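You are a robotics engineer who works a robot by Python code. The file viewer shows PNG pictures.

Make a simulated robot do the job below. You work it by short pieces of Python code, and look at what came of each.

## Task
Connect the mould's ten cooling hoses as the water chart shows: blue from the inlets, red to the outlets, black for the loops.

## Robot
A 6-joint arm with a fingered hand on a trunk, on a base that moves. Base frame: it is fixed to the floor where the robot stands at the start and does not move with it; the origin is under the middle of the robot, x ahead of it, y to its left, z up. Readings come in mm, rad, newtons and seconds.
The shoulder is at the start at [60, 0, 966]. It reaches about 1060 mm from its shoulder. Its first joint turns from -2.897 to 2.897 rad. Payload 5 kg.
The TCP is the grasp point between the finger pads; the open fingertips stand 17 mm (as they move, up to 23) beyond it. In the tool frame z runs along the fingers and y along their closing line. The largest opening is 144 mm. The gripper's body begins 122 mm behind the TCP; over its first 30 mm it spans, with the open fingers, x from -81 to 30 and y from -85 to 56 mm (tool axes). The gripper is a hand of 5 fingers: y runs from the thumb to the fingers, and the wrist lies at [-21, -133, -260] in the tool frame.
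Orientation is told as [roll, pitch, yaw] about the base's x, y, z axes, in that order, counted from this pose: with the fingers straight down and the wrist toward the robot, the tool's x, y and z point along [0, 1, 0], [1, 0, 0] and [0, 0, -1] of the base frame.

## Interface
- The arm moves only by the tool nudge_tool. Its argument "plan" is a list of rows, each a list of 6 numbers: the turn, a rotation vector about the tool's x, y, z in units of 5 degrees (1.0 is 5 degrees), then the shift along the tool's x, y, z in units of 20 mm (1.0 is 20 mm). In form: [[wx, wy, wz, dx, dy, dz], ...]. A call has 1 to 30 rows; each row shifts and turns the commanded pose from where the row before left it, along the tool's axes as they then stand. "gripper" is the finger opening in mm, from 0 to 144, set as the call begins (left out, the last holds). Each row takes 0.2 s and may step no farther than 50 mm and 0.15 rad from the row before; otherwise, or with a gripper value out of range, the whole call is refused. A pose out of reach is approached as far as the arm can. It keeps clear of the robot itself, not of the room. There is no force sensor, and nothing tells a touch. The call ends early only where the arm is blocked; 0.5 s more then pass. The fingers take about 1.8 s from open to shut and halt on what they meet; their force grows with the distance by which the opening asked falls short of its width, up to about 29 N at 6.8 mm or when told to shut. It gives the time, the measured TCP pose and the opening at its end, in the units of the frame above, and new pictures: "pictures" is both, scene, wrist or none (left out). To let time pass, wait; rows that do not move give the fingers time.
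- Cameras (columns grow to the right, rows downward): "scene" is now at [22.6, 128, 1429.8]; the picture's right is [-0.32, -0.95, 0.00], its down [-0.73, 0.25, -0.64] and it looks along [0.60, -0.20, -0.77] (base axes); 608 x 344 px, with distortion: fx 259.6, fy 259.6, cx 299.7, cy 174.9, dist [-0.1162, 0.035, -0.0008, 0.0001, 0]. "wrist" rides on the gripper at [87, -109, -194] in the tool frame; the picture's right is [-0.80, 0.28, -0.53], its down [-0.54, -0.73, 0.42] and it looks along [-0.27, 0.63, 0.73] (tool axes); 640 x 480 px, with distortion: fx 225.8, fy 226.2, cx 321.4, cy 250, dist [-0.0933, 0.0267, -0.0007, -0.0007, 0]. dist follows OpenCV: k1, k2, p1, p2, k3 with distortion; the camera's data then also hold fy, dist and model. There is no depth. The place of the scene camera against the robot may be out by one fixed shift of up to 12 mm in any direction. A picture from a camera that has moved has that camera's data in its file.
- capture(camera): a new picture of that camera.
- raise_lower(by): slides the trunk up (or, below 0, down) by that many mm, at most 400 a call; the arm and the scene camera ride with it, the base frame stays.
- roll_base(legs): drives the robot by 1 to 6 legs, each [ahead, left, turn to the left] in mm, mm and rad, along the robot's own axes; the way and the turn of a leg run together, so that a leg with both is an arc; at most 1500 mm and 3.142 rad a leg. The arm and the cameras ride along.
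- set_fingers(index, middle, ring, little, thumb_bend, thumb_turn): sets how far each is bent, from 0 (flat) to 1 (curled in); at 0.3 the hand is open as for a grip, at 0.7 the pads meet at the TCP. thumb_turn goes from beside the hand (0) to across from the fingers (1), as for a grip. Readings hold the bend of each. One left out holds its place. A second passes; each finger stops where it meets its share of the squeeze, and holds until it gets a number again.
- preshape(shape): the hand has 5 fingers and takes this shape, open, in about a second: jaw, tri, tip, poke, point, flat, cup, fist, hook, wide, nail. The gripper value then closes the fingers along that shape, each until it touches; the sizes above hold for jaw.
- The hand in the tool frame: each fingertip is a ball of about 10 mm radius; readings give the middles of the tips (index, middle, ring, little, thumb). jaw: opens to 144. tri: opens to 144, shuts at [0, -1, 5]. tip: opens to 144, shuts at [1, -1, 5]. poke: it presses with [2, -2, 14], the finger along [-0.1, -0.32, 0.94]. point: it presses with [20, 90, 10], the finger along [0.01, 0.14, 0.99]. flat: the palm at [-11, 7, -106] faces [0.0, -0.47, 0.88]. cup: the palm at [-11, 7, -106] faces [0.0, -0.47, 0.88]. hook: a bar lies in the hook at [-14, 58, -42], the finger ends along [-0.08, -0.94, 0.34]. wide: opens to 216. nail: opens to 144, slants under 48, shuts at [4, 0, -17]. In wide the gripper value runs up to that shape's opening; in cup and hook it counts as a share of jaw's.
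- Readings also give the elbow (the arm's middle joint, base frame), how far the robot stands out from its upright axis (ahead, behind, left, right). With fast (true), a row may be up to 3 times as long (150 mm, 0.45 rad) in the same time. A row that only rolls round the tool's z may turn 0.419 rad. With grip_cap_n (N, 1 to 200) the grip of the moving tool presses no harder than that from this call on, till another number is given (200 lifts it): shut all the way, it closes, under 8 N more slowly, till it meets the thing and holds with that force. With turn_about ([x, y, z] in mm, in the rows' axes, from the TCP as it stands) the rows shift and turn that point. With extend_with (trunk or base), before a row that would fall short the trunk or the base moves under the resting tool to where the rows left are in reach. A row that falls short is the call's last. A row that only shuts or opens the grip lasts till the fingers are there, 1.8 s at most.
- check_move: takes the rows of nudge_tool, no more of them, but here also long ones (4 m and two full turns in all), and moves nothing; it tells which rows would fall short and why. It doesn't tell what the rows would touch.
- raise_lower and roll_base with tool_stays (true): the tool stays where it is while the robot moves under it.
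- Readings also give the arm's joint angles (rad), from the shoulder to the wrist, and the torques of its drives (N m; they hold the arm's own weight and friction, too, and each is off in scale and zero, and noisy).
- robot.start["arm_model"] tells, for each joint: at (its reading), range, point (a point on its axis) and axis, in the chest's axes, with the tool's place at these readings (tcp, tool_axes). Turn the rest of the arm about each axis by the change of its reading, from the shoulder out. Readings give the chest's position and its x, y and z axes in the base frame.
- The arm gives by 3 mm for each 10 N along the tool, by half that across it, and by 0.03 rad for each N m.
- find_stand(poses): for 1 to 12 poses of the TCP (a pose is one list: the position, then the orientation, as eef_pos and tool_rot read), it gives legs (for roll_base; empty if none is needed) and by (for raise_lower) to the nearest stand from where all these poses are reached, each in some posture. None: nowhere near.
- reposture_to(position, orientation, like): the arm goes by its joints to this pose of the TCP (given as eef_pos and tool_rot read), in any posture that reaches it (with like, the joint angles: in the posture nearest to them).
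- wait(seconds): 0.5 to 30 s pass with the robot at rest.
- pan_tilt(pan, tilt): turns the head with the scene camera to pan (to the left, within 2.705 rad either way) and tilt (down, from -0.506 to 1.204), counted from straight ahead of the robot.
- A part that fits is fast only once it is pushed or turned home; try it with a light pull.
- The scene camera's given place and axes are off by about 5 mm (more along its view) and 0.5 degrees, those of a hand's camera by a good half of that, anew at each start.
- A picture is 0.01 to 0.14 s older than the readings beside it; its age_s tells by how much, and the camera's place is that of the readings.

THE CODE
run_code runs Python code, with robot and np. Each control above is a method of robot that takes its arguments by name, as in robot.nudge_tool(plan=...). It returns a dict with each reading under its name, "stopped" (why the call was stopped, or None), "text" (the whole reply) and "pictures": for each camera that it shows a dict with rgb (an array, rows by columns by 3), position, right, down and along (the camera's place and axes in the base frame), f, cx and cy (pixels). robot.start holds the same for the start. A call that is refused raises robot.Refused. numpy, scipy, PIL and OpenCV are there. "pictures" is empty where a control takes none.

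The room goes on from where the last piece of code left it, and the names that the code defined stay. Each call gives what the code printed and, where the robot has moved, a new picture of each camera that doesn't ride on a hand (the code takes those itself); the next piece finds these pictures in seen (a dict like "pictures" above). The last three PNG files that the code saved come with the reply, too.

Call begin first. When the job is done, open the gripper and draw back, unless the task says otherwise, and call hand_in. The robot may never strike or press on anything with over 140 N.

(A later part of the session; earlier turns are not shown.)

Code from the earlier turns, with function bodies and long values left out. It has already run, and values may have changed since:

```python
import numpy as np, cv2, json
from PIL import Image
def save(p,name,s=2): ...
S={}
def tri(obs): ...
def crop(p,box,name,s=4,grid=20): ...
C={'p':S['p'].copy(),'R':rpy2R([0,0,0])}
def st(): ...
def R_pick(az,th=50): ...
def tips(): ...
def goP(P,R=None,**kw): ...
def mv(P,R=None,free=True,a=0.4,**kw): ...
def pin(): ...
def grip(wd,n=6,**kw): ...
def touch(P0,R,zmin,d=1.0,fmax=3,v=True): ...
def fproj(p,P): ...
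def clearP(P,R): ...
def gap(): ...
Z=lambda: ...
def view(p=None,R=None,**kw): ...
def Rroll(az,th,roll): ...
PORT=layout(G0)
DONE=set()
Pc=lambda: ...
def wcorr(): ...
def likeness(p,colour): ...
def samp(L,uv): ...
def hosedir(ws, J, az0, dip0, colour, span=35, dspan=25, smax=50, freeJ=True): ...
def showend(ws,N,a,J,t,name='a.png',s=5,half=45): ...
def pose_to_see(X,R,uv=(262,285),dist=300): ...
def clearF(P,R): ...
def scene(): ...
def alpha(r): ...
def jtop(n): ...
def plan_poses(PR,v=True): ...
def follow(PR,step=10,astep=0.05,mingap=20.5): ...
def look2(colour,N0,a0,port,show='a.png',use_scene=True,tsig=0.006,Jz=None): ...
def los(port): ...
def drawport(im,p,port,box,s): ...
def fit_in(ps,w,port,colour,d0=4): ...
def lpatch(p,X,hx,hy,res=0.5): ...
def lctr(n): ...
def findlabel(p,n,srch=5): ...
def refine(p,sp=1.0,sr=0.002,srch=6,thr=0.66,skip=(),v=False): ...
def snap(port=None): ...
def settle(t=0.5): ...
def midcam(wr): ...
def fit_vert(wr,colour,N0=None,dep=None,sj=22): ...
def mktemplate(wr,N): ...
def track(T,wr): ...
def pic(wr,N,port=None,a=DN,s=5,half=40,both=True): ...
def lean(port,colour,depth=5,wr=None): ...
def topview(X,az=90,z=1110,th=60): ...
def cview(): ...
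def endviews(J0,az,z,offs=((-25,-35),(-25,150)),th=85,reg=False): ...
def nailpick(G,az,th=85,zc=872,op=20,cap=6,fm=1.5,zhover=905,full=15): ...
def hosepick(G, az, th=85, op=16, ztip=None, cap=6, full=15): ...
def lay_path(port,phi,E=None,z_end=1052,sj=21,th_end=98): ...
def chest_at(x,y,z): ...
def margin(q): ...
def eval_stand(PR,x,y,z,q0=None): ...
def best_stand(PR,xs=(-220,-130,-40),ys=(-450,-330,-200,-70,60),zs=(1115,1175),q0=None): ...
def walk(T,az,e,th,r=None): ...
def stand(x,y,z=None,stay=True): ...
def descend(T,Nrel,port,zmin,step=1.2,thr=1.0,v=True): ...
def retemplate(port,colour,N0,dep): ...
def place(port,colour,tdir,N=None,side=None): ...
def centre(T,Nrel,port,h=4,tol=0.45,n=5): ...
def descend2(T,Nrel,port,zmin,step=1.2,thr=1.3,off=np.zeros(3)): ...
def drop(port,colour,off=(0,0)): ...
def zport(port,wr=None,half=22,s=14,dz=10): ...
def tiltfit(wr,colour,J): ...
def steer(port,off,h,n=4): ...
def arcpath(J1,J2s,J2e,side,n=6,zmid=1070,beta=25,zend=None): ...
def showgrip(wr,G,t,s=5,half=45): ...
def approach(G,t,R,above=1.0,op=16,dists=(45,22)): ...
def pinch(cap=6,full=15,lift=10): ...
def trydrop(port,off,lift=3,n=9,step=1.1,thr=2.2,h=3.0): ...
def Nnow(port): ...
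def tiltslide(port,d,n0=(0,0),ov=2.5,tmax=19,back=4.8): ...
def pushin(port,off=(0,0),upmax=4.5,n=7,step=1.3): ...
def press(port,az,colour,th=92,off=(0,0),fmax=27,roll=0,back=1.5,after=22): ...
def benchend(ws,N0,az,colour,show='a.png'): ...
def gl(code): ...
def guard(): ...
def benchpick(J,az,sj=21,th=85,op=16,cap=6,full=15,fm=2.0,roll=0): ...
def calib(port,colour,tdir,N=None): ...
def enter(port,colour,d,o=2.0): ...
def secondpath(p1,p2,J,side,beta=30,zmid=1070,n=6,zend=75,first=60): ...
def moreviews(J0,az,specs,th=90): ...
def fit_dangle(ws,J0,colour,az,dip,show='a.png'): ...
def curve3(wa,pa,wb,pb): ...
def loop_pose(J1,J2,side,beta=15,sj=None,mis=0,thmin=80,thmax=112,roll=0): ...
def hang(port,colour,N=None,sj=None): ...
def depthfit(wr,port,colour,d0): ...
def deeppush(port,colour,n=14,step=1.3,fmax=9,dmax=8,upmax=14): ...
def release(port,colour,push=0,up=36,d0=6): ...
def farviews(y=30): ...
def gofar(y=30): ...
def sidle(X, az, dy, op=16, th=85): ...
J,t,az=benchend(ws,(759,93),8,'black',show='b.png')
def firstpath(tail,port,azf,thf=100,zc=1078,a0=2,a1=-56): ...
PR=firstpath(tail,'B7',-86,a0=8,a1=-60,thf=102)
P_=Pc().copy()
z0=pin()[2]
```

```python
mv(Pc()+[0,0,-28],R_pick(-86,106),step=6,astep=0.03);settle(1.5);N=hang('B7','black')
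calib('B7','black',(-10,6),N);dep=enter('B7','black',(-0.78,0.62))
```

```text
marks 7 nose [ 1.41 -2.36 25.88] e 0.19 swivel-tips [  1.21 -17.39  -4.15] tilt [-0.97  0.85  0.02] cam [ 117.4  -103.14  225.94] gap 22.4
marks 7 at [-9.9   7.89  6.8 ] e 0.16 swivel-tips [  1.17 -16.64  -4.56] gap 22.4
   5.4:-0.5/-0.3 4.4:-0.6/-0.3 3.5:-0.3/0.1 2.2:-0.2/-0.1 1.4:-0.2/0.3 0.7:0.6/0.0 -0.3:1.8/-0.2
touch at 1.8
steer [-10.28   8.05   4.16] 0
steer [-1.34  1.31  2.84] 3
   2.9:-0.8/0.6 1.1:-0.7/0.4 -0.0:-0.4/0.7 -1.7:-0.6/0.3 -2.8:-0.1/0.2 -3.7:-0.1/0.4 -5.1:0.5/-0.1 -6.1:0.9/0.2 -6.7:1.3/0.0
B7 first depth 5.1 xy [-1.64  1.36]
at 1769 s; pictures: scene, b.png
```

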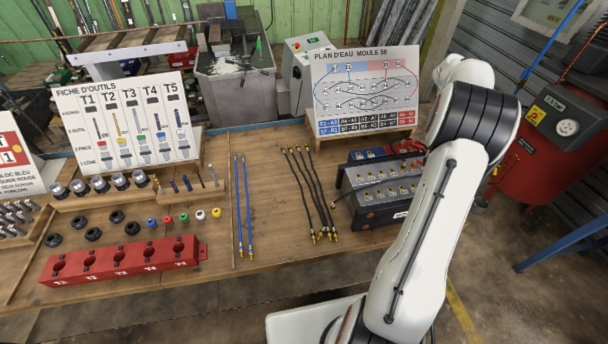

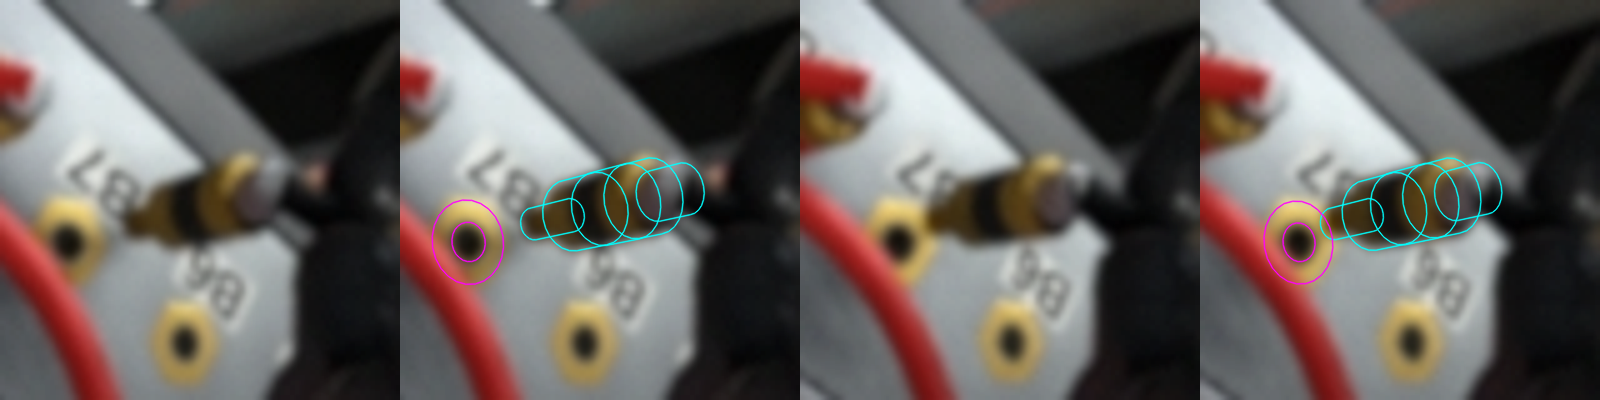

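```python
d_=deeppush('B7','black',n=6,fmax=3.0,dmax=7,upmax=7)
```

```text
N [-1.62  1.77 -6.86] depth 3.9 ac 1.3 e 0.18 tips [-0.66 18.07 47.02] F [-0.4  0.1  0.9] gap 22.4
N [-0.67 -0.06 -8.24] depth 6.1 ac 0.2 e 0.21 tips [ 0.18 16.17 45.66] F [-0.4  0.1  1.4] gap 22.4
N [-0.84  0.2  -9.27] depth 6.7 ac 0.7 e 0.22 tips [ 0.55 15.45 44.23] F [ 0.3 -0.3  3.2] gap 21.3
at 1772 s; pictures: scene, a.png
```

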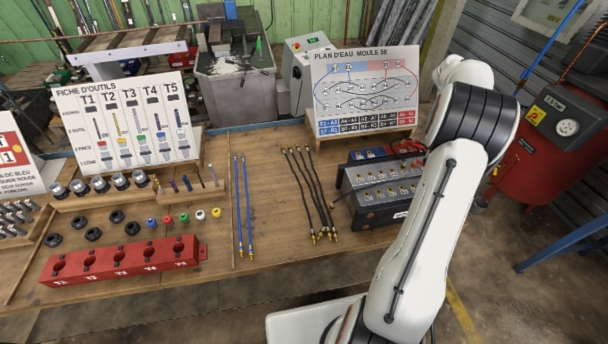

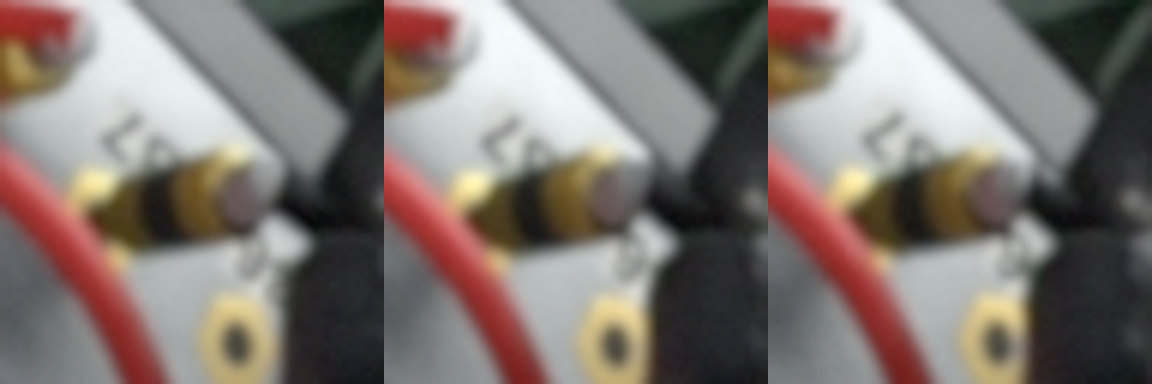

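```python
top=release('B7','black',push=1.0,d0=5);Image.open('a.png').save('b.png')
```

```text
depth/ac/e [3.92 1.61 0.18]
lean: top at [-0.29  2.32 42.94] e 0.18
at 1783 s; pictures: scene, a.png, b.png
```

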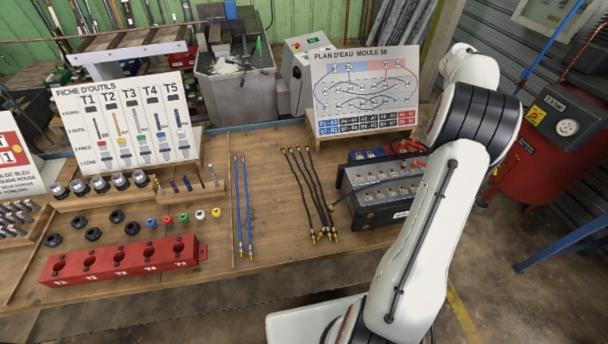

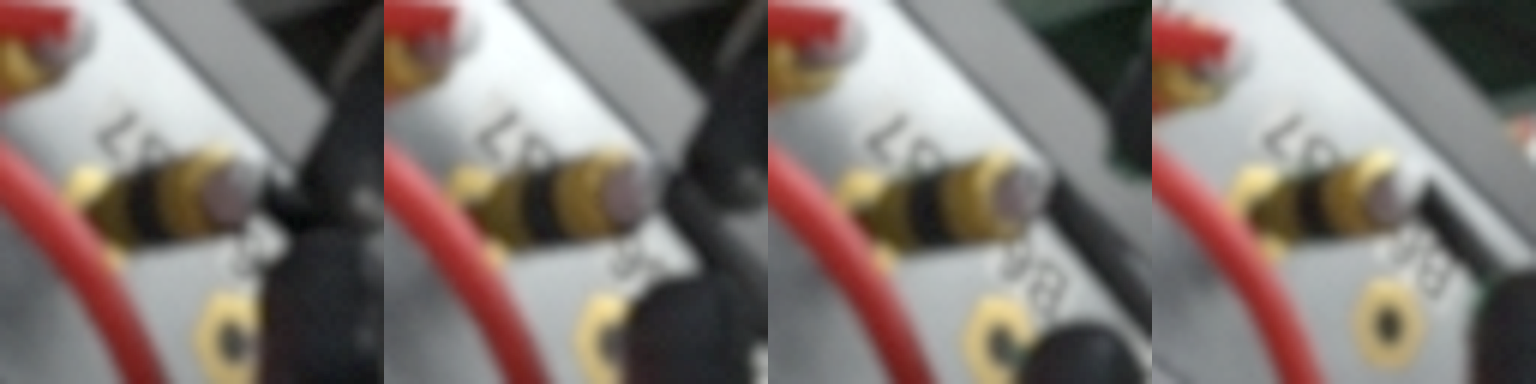

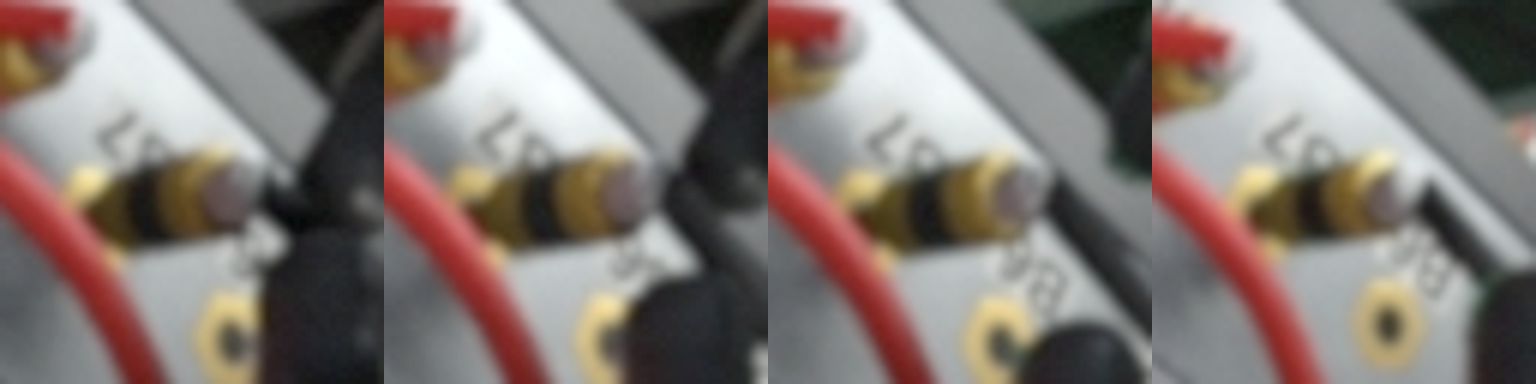

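```python
guard(); st(); print(top)
dep=press('B7',-86,'black',off=top*0.8)
```

```text
t 1783.3 p [ 396.5 -393.2 1030.9] cmd [ 396.6 -394.5 1032.9] rot [-0.286, 0.004, -3.073] dR [ 0.01 -0.   -0.  ] w 26.1 q [0.667, 0.668, 0.0, 1.185, -1.246, 2.51, 1.306]
[-0.29  2.32]
B7 press 59.3/0 57.6/1 55.5/1 55.2/4 55.1/4 52.7/5 51.8/7 49.7/9 47.8/10 47.3/12 47.5/14 43.8/12 43.0/13 43.2/18 43.0/21 42.8/26 42.5/31 F [-0.72  1.31 30.94] xy [-0.18 -0.74] gap 14.7
B7 depth 13.3 e 0.19
at 1804 s; pictures: scene, a.png
```

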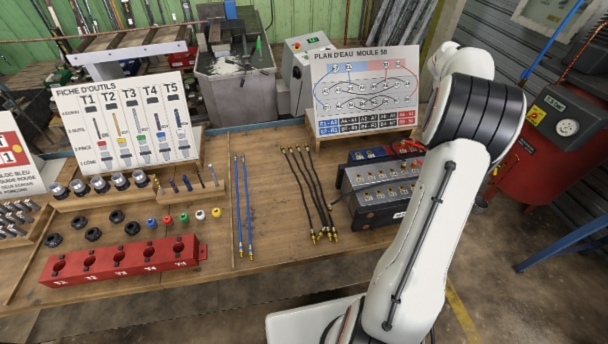

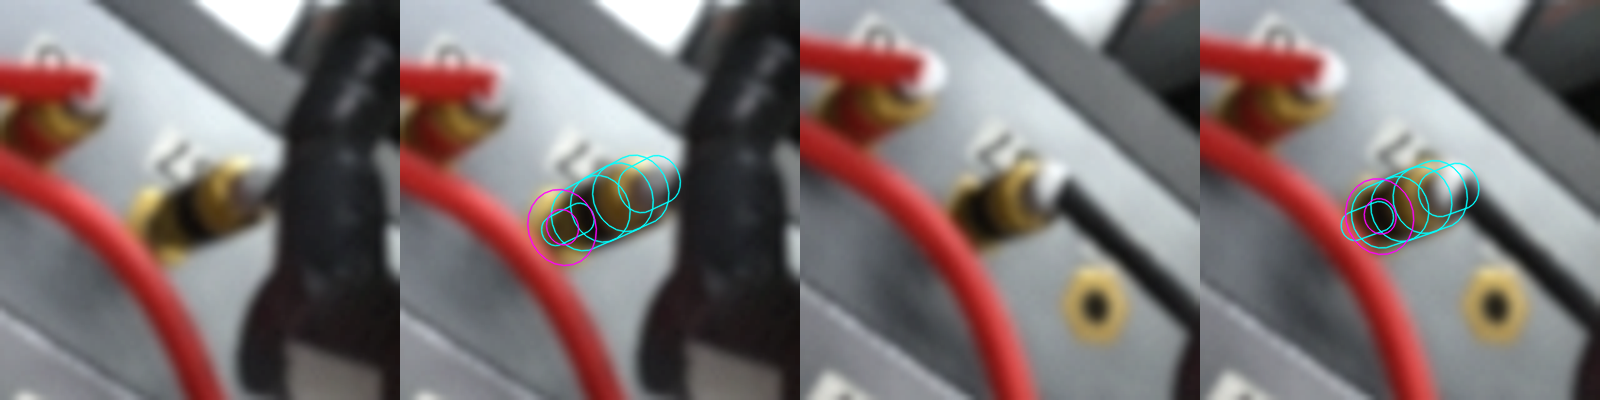

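```python
DONE.add('B7');mv(Pc()+[20,20,70],R_pick(-70,92));S['sj']=12
L=secondpath('B7','B4',np.array([385,-92,930.]),1,beta=28)
for l in L:print(np.round(l[0]),'%.0f %.0f'%l[2:])
PR=[(np.array([385,-102,938.]),R_pick(92,115))]+[l[:2] for l in L]+[(PORT['B4']+[0,0,42],R_pick(-20,92))]
print(best_stand(PR,xs=(-260,-200,-140),ys=(-450,-330,-200,-70),zs=(1112,)))
s=scene();crop(s,(290,130,420,260),'b.png',7,0)
```

```text
[ 382. -101. 1000.] 73 32
[ 381. -107. 1059.] 67 16
[ 381. -138. 1073.] 49 12
[ 382. -170. 1074.] 38 16
[ 384. -202. 1075.] 28 20
[ 385. -233. 1076.] 20 23
[ 386. -265. 1076.] 12 25
[ 387. -296. 1053.] -1 30
z 1112 x -260 [0.13 0.53 0.51 0.42]
z 1112 x -200 [0.42 0.56 0.33 0.23]
z 1112 x -140 [0.55 0.4  0.17 0.05]
(np.float64(0.5550047263004165), -200, -330, 1112)
at 1805 s; pictures: scene, b.png
```

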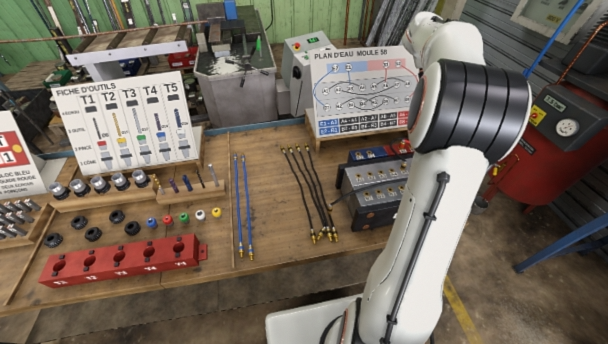

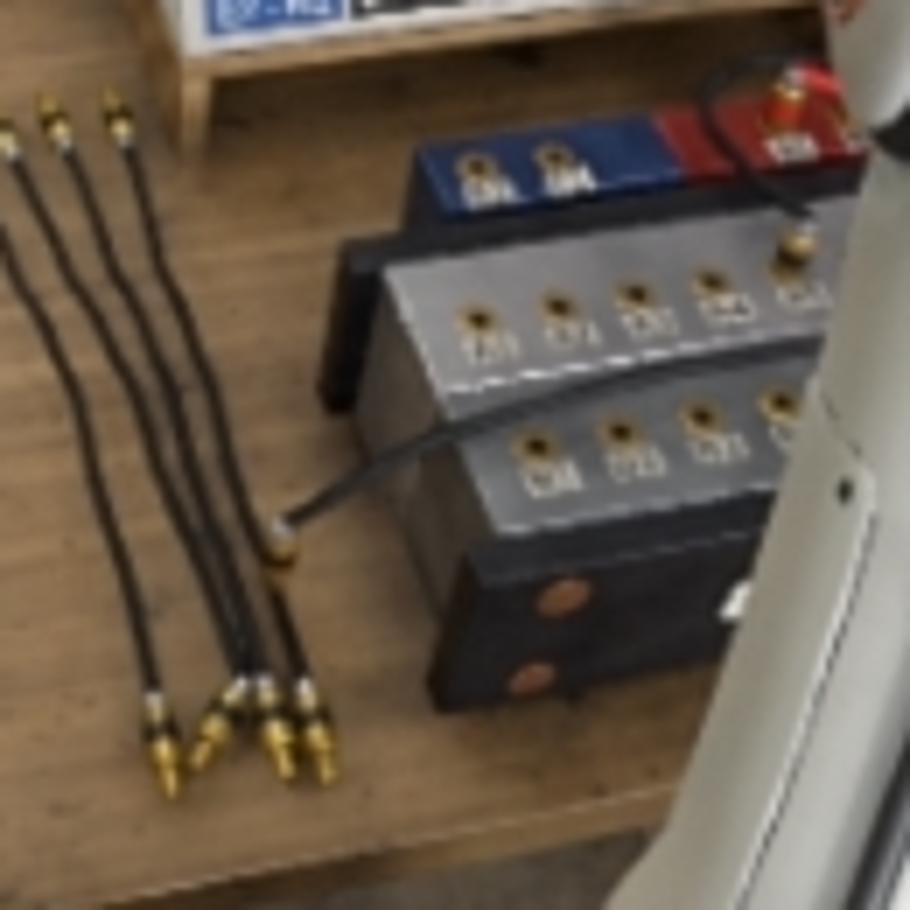

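```python
def goend(X,standxy=(-200,-330),z=1050):
    mv(np.array([450,-300,1130.]),R_pick(-10,88),astep=0.1);stand(*standxy,1112)
    mv(np.array([440,-220,1120.]),R_pick(45,85),astep=0.08);P=np.array([X[0]-5,X[1]-35,z]);mv(P,R_pick(92,88),astep=0.07)
    grip(16,n=5,grip_cap_n=15);settle(1);w1=refine(cview());s=scene();c=fproj(s,np.array(X,float))[0];u=fproj(w1,np.array(X,float))[0]
    Image.fromarray(np.hstack([crop(w1,np.r_[u-80,u+80].astype(int),None,4,20),crop(s,np.r_[c-32,c+32].astype(int),None,10,10)[:640,:640]])).save('a.png');return w1,s
w1,s=goend((395,-88,925))
```

```text
stand [-194.7, -316.8, -0.001] [-194.5, -320.1, 1111.4] [-0.27  0.45  1.31 -1.26  2.02  1.39]
at 1825 s; pictures: scene, a.png
```

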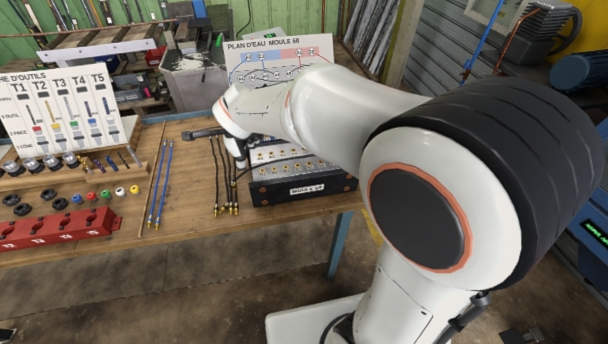

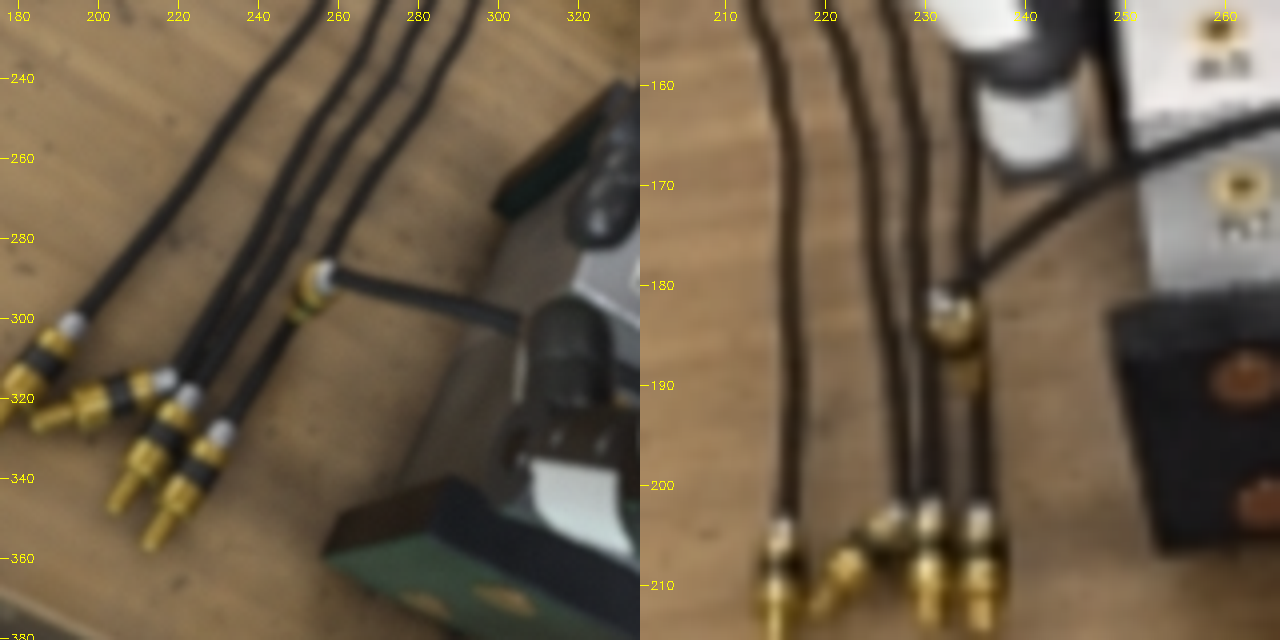

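```python
J0,e=tri([(w1,(258.5,289)),(s,(232.3,181))]);print(J0,e)
ws=[w1]+moreviews(J0,97,((-50,110,1050),(-10,10,1000)))
J,t,az,dip=fit_dangle(ws,J0,'black',100,40);print('at edge',J-t*(J[1]+151)/t[1])
```

```text
[411.95 -81.52 925.45] [array([ 0., -0.]), array([-0., -0.])]
marks 8
marks 8
J [412.29 -80.57 923.87] e 0.17 hose az 90.1 dip 38.1 off [ 0.06  0.35 -0.38] sc 0.43
at edge [ 412.45 -151.    978.93]
at 1829 s; pictures: scene, a.png
```

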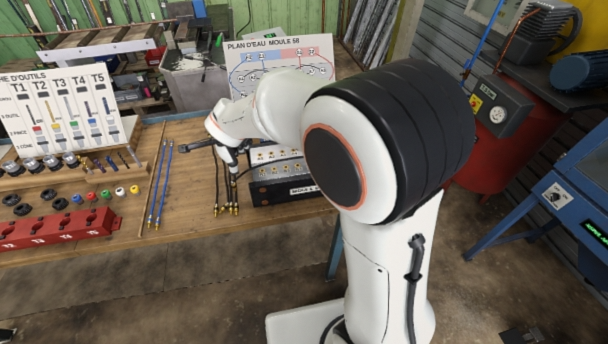

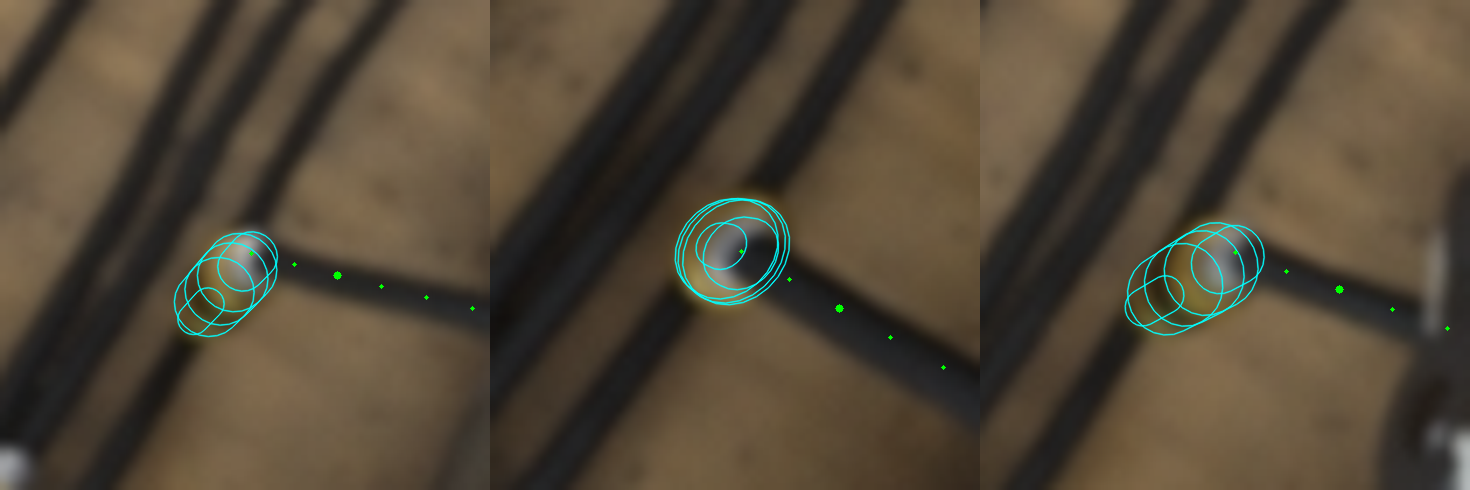

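```python
G=J-12.8*t
for th in (112,120,126):
    R=Rroll(az,th,0);print(th,clearP(G,R),clearF(G,R))
R=Rroll(az,122,0);assert clearP(G,R)[0][0]>8 and clearF(G,R)[0]>5;approach(G,t,R,above=-2.5);Image.open('a.png').save('b.png');pinch()
```

```text
112 ((30.0, 'mould', 'curled'), array([-0.62,  0.43,  1.89, -1.29,  0.87,  1.06]), np.float64(0.0)) (np.float64(36.0), 'plateF')
120 ((40.3, 'mould', 'curled'), array([-0.67,  0.49,  1.83, -1.37,  1.03,  0.98]), np.float64(0.0)) (np.float64(37.3), 'plateF')
126 ((47.1, 'plateF', 'thumb'), array([-0.71,  0.54,  1.78, -1.43,  1.15,  0.91]), np.float64(0.0)) (np.float64(38.3), 'plateF')
((42.8, 'mould', 'curled'), array([-0.69,  0.51,  1.81, -1.39,  1.07,  0.96]), np.float64(0.0)) (np.float64(37.7), 'plateF')
45 marks 0 err(tool) [-0.41  0.9  -1.76]
22 marks 0 err(tool) [-1.33 -0.93 -1.18]
-2.5 marks 0 err(tool) [-0.76 -1.66 -0.5 ]
gap 26.5 -> 25.0
at 1841 s; pictures: scene, b.png, a.png
```

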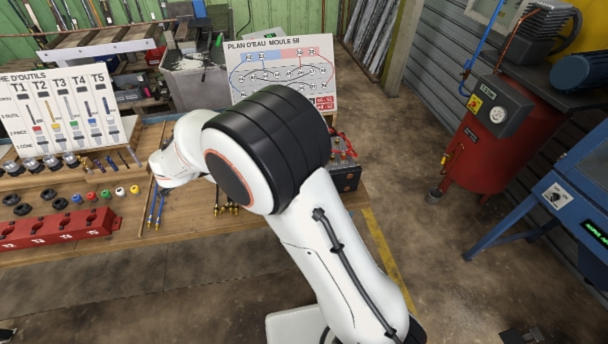

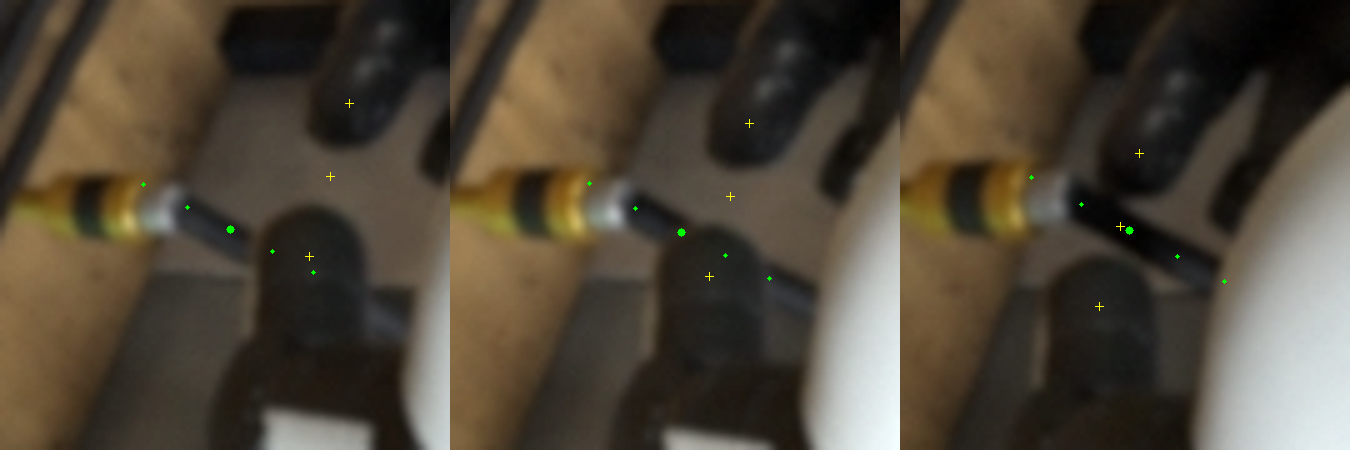

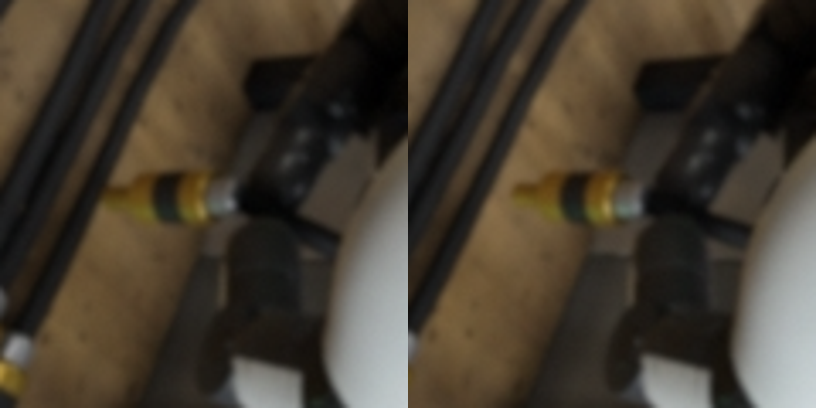

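```python
L=secondpath('B7','B4',J,1,beta=28,zmid=1068)
for l in L:print(np.round(l[0]),'%.0f %.0f'%l[2:])
follow([l[:2] for l in L[:4]],astep=0.04);print(gap());s=scene();crop(s,(200,90,380,240),'a.png',5,0);save(view(),'b.png',1.5)
```

```text
[409. -90. 995.] 73 26
[ 406. -106. 1057.] 62 16
[ 400. -138. 1071.] 45 12
[ 396. -169. 1072.] 34 17
[ 392. -201. 1073.] 25 20
[ 390. -233. 1074.] 18 23
[ 388. -265. 1074.] 11 26
[ 387. -296. 1053.] -1 30
24.993199074948368
at 1851 s; pictures: scene, a.png, b.png
```

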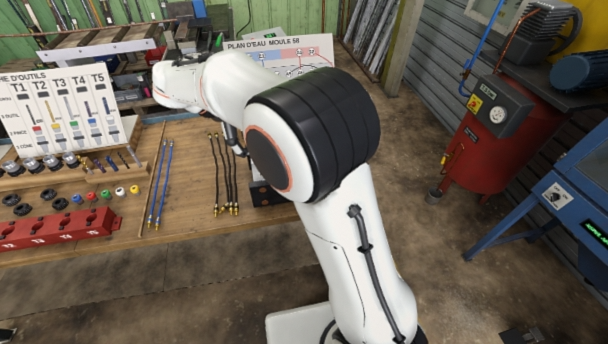

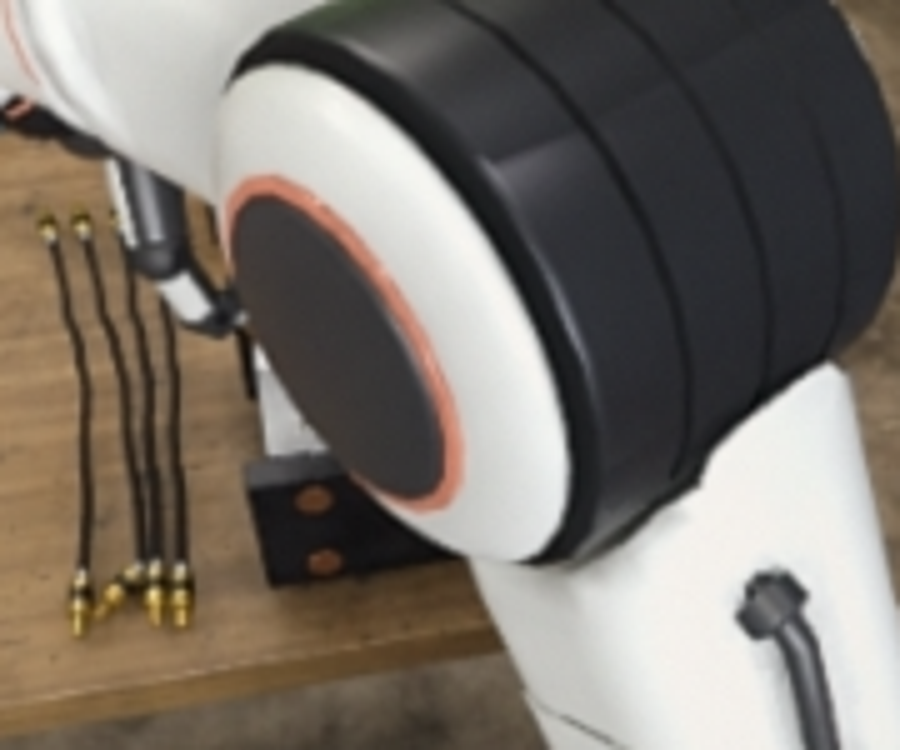

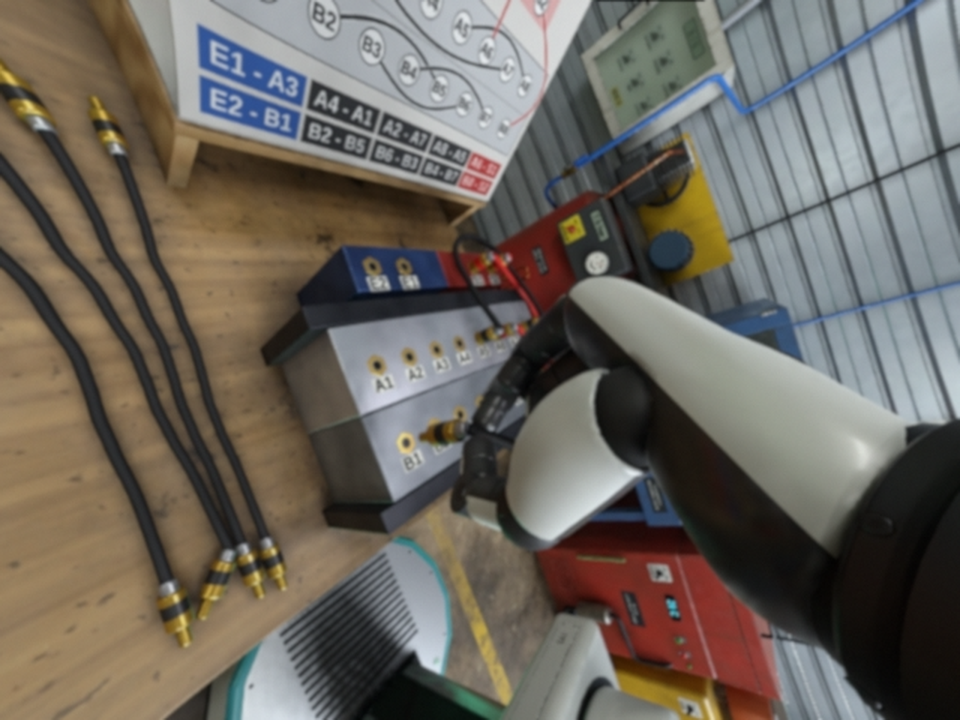

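```python
follow([l[:2] for l in L[4:-1]]+[(L[-1][0],R_pick(-10,108))],astep=0.04);settle(3.5);N=hang('B4','black');save(snap(),'a.png',1.5)
```

```text
marks 17 nose [-0.46  1.14 30.77] e 0.15 swivel-tips [ 8.88 -1.56 -3.08] tilt [-1.25 -0.65  0.02] cam [138.98  87.1  224.93] gap 23.8
at 1864 s; pictures: scene, b.png, a.png
```

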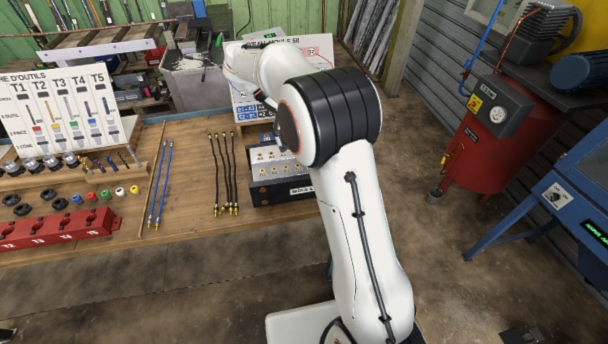

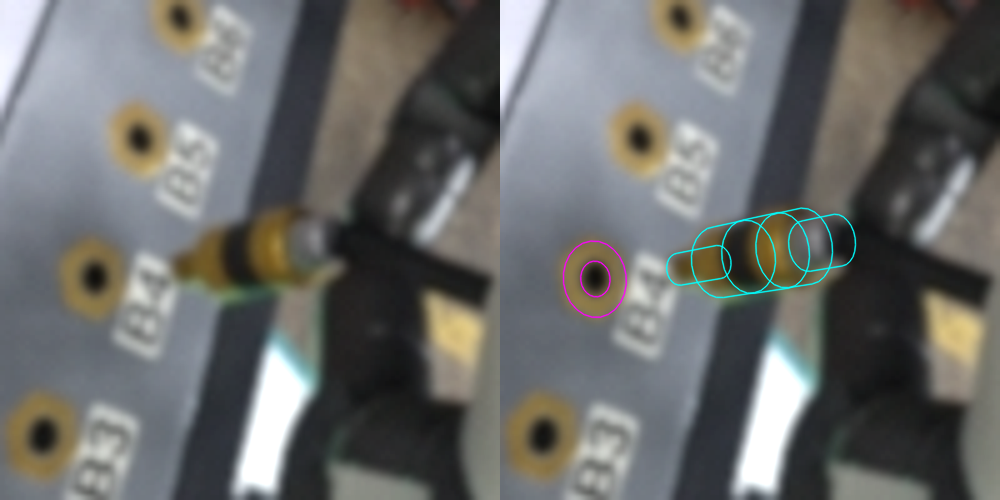

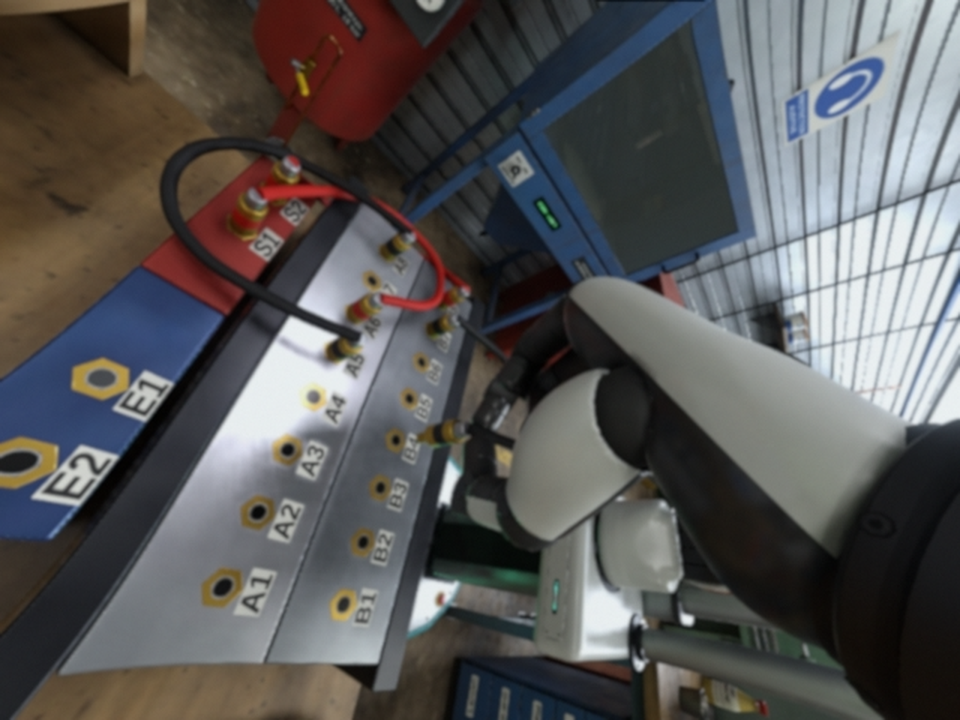

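```python
calib('B4','black',(2,12),N);dep=enter('B4','black',(-0.85,-0.53))
```

```text
marks 18 at [ 2.65 12.32  8.3 ] e 0.14 swivel-tips [ 9.27 -1.63 -3.71] gap 23.8
   7.3:-0.2/-0.0 5.8:-0.2/0.1 5.7:-0.1/0.1 3.6:-0.0/0.1 2.7:-0.2/-0.2 1.7:0.2/0.2 0.1:0.2/-0.2 -0.7:-0.2/0.1 -1.6:-0.0/0.1 -2.1:0.7/0.2 -2.8:1.5/0.2
touch at -1.2
steer [ 4.34 11.54  3.69] 0
steer [-2.05 -1.08  2.81] 3
   1.8:-0.2/0.6 0.4:0.2/-0.6 -0.4:0.0/0.7 -1.7:0.2/0.0 -2.8:-0.2/-0.1 -4.2:0.6/0.2 -4.1:0.7/0.2 -5.2:1.0/-0.2 -6.3:1.7/-0.1
B4 first depth 4.8 xy [-1.37 -0.64]
at 1894 s; pictures: scene, b.png
```

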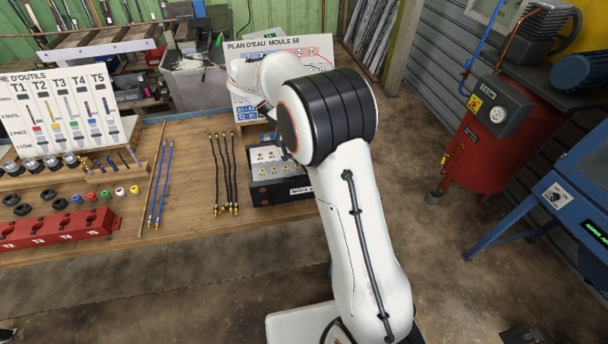

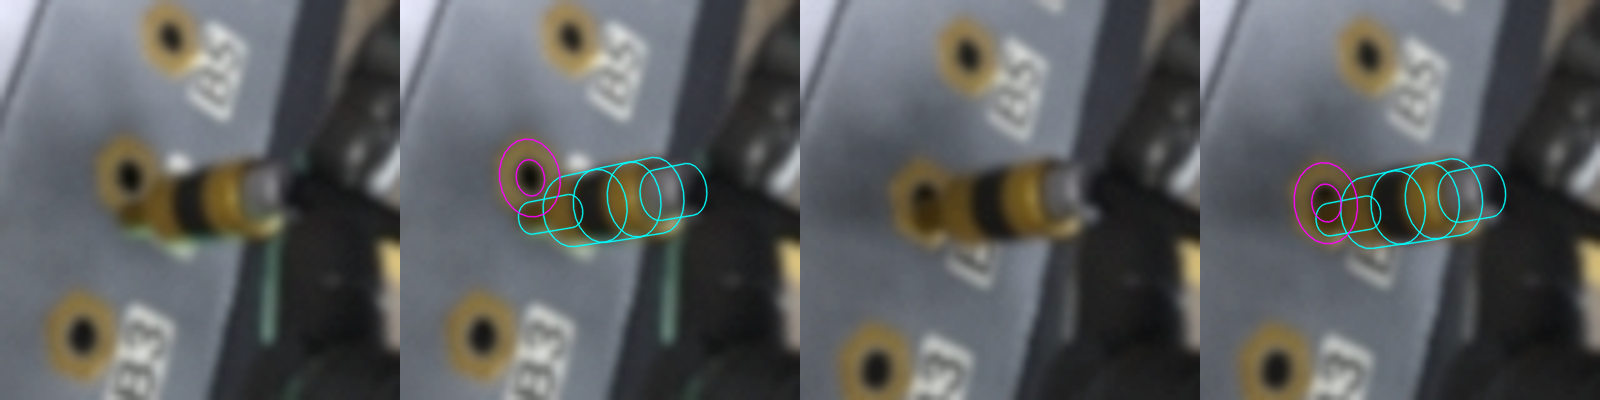

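```python
d_=deeppush('B4','black',n=14,fmax=9,dmax=8.3,upmax=12)
```

```text
N [-1.53 -0.82 -6.55] depth 4.4 ac -1.3 e 0.17 tips [-10.51  -0.34  43.61] F [-0.6 -0.5  1.8] gap 23.4
N [-0.95 -0.95 -7.63] depth 5.2 ac -1.6 e 0.18 tips [-9.91 -0.44 42.49] F [ 0.1 -0.1  2.7] gap 23.4
N [-0.37 -1.04 -8.5 ] depth 6.1 ac -2.2 e 0.18 tips [-9.34 -0.58 41.66] F [ 0.3 -0.2  2.3] gap 23.4
N [ -0.64  -0.01 -10.15] depth 8.4 ac -1.0 e 0.17 tips [-9.64  0.44 40.05] F [0.9 0.2 1.3] gap 23.4
at 1898 s; pictures: scene, a.png
```

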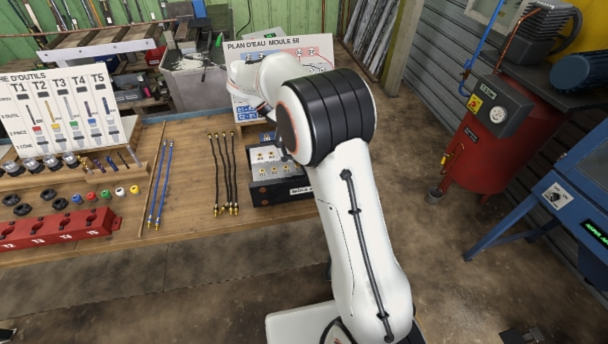

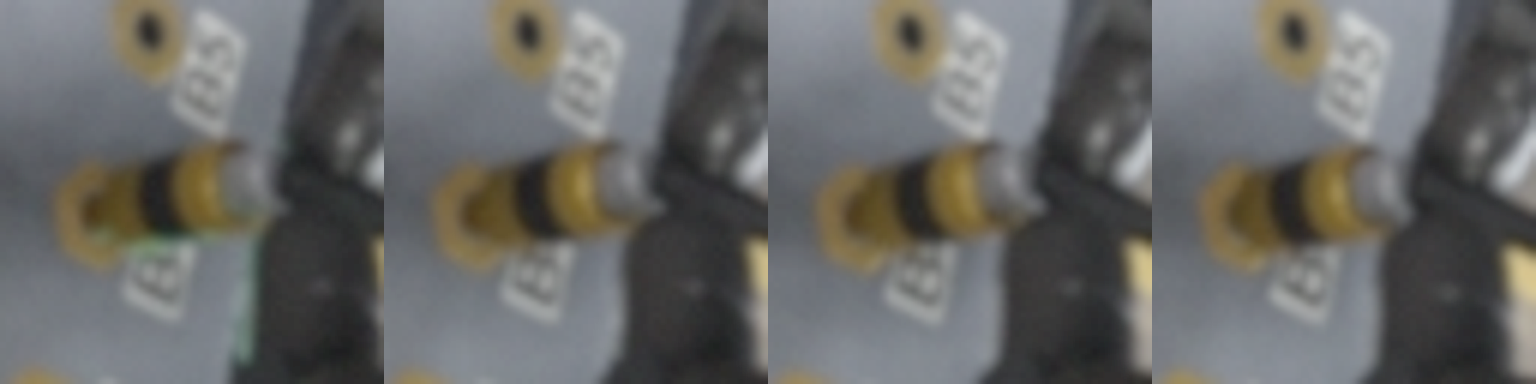

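```python
top=release('B4','black',push=2.0,d0=8);Image.open('a.png').save('b.png');assert np.linalg.norm(top)<6
dep=press('B4',-18,'black',off=top*0.8)
```

```text
depth/ac/e [9.48 1.28 0.18]
lean: top at [ 0.54  1.48 39.97] e 0.18
B4 press 58.9/-0 56.8/-0 55.1/-1 53.3/3 52.4/3 53.1/5 52.8/7 49.9/10 49.4/11 48.9/15 49.2/16 45.0/13 44.7/17 44.4/21 43.9/25 45.2/29 F [-3.26 -1.47 28.5 ] xy [-0.32  0.64] gap 14.1
B4 depth 14.2 e 0.15
at 1928 s; pictures: scene, b.png, a.png
```

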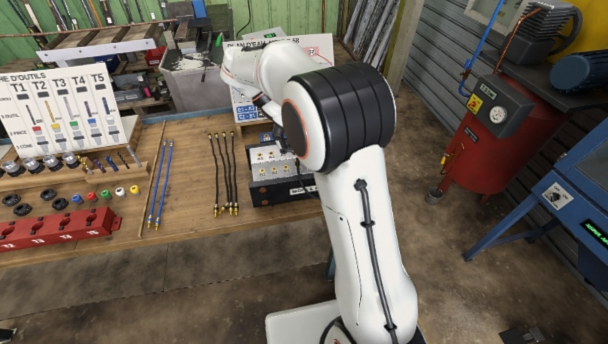

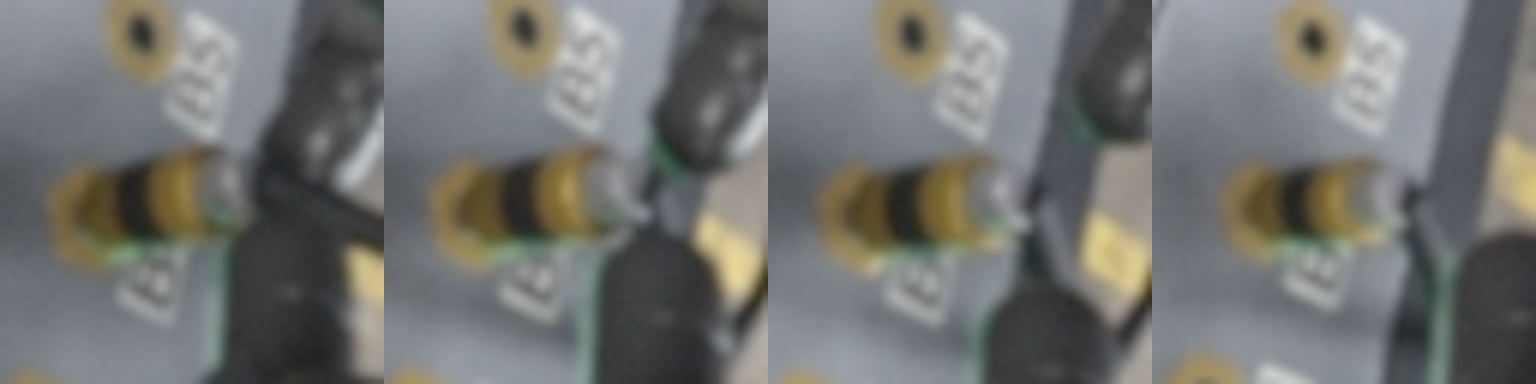

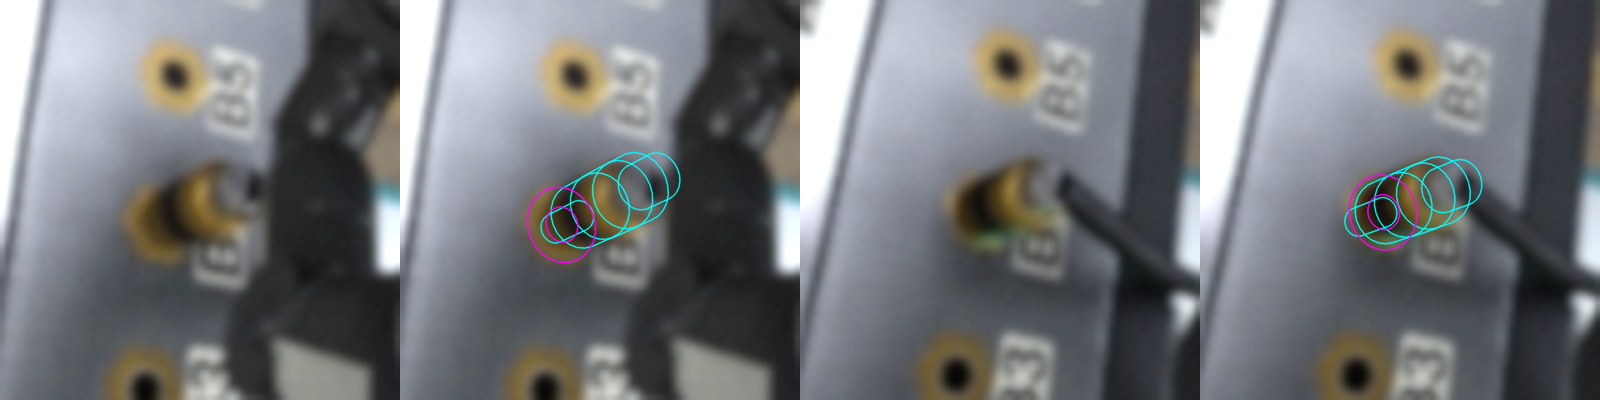

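```python
DONE.add('B4');mv(Pc()+[20,0,70]);ws=gofar(0);s=scene();crop(s,(260,130,420,270),'b.png',6,10)
```

```text
stand [-118.6, -170.3, -0.004] [-119.4, -173.9, 1111.3] [-0.09  0.1   1.76 -0.98  1.19  1.11]
stand [-41.9, -34.1, -0.004] [-41.3, -33.2, 1112.5] [-0.26  0.24  1.68 -1.13  1.51  1.47]
at 1947 s; pictures: scene, a.png, b.png
```

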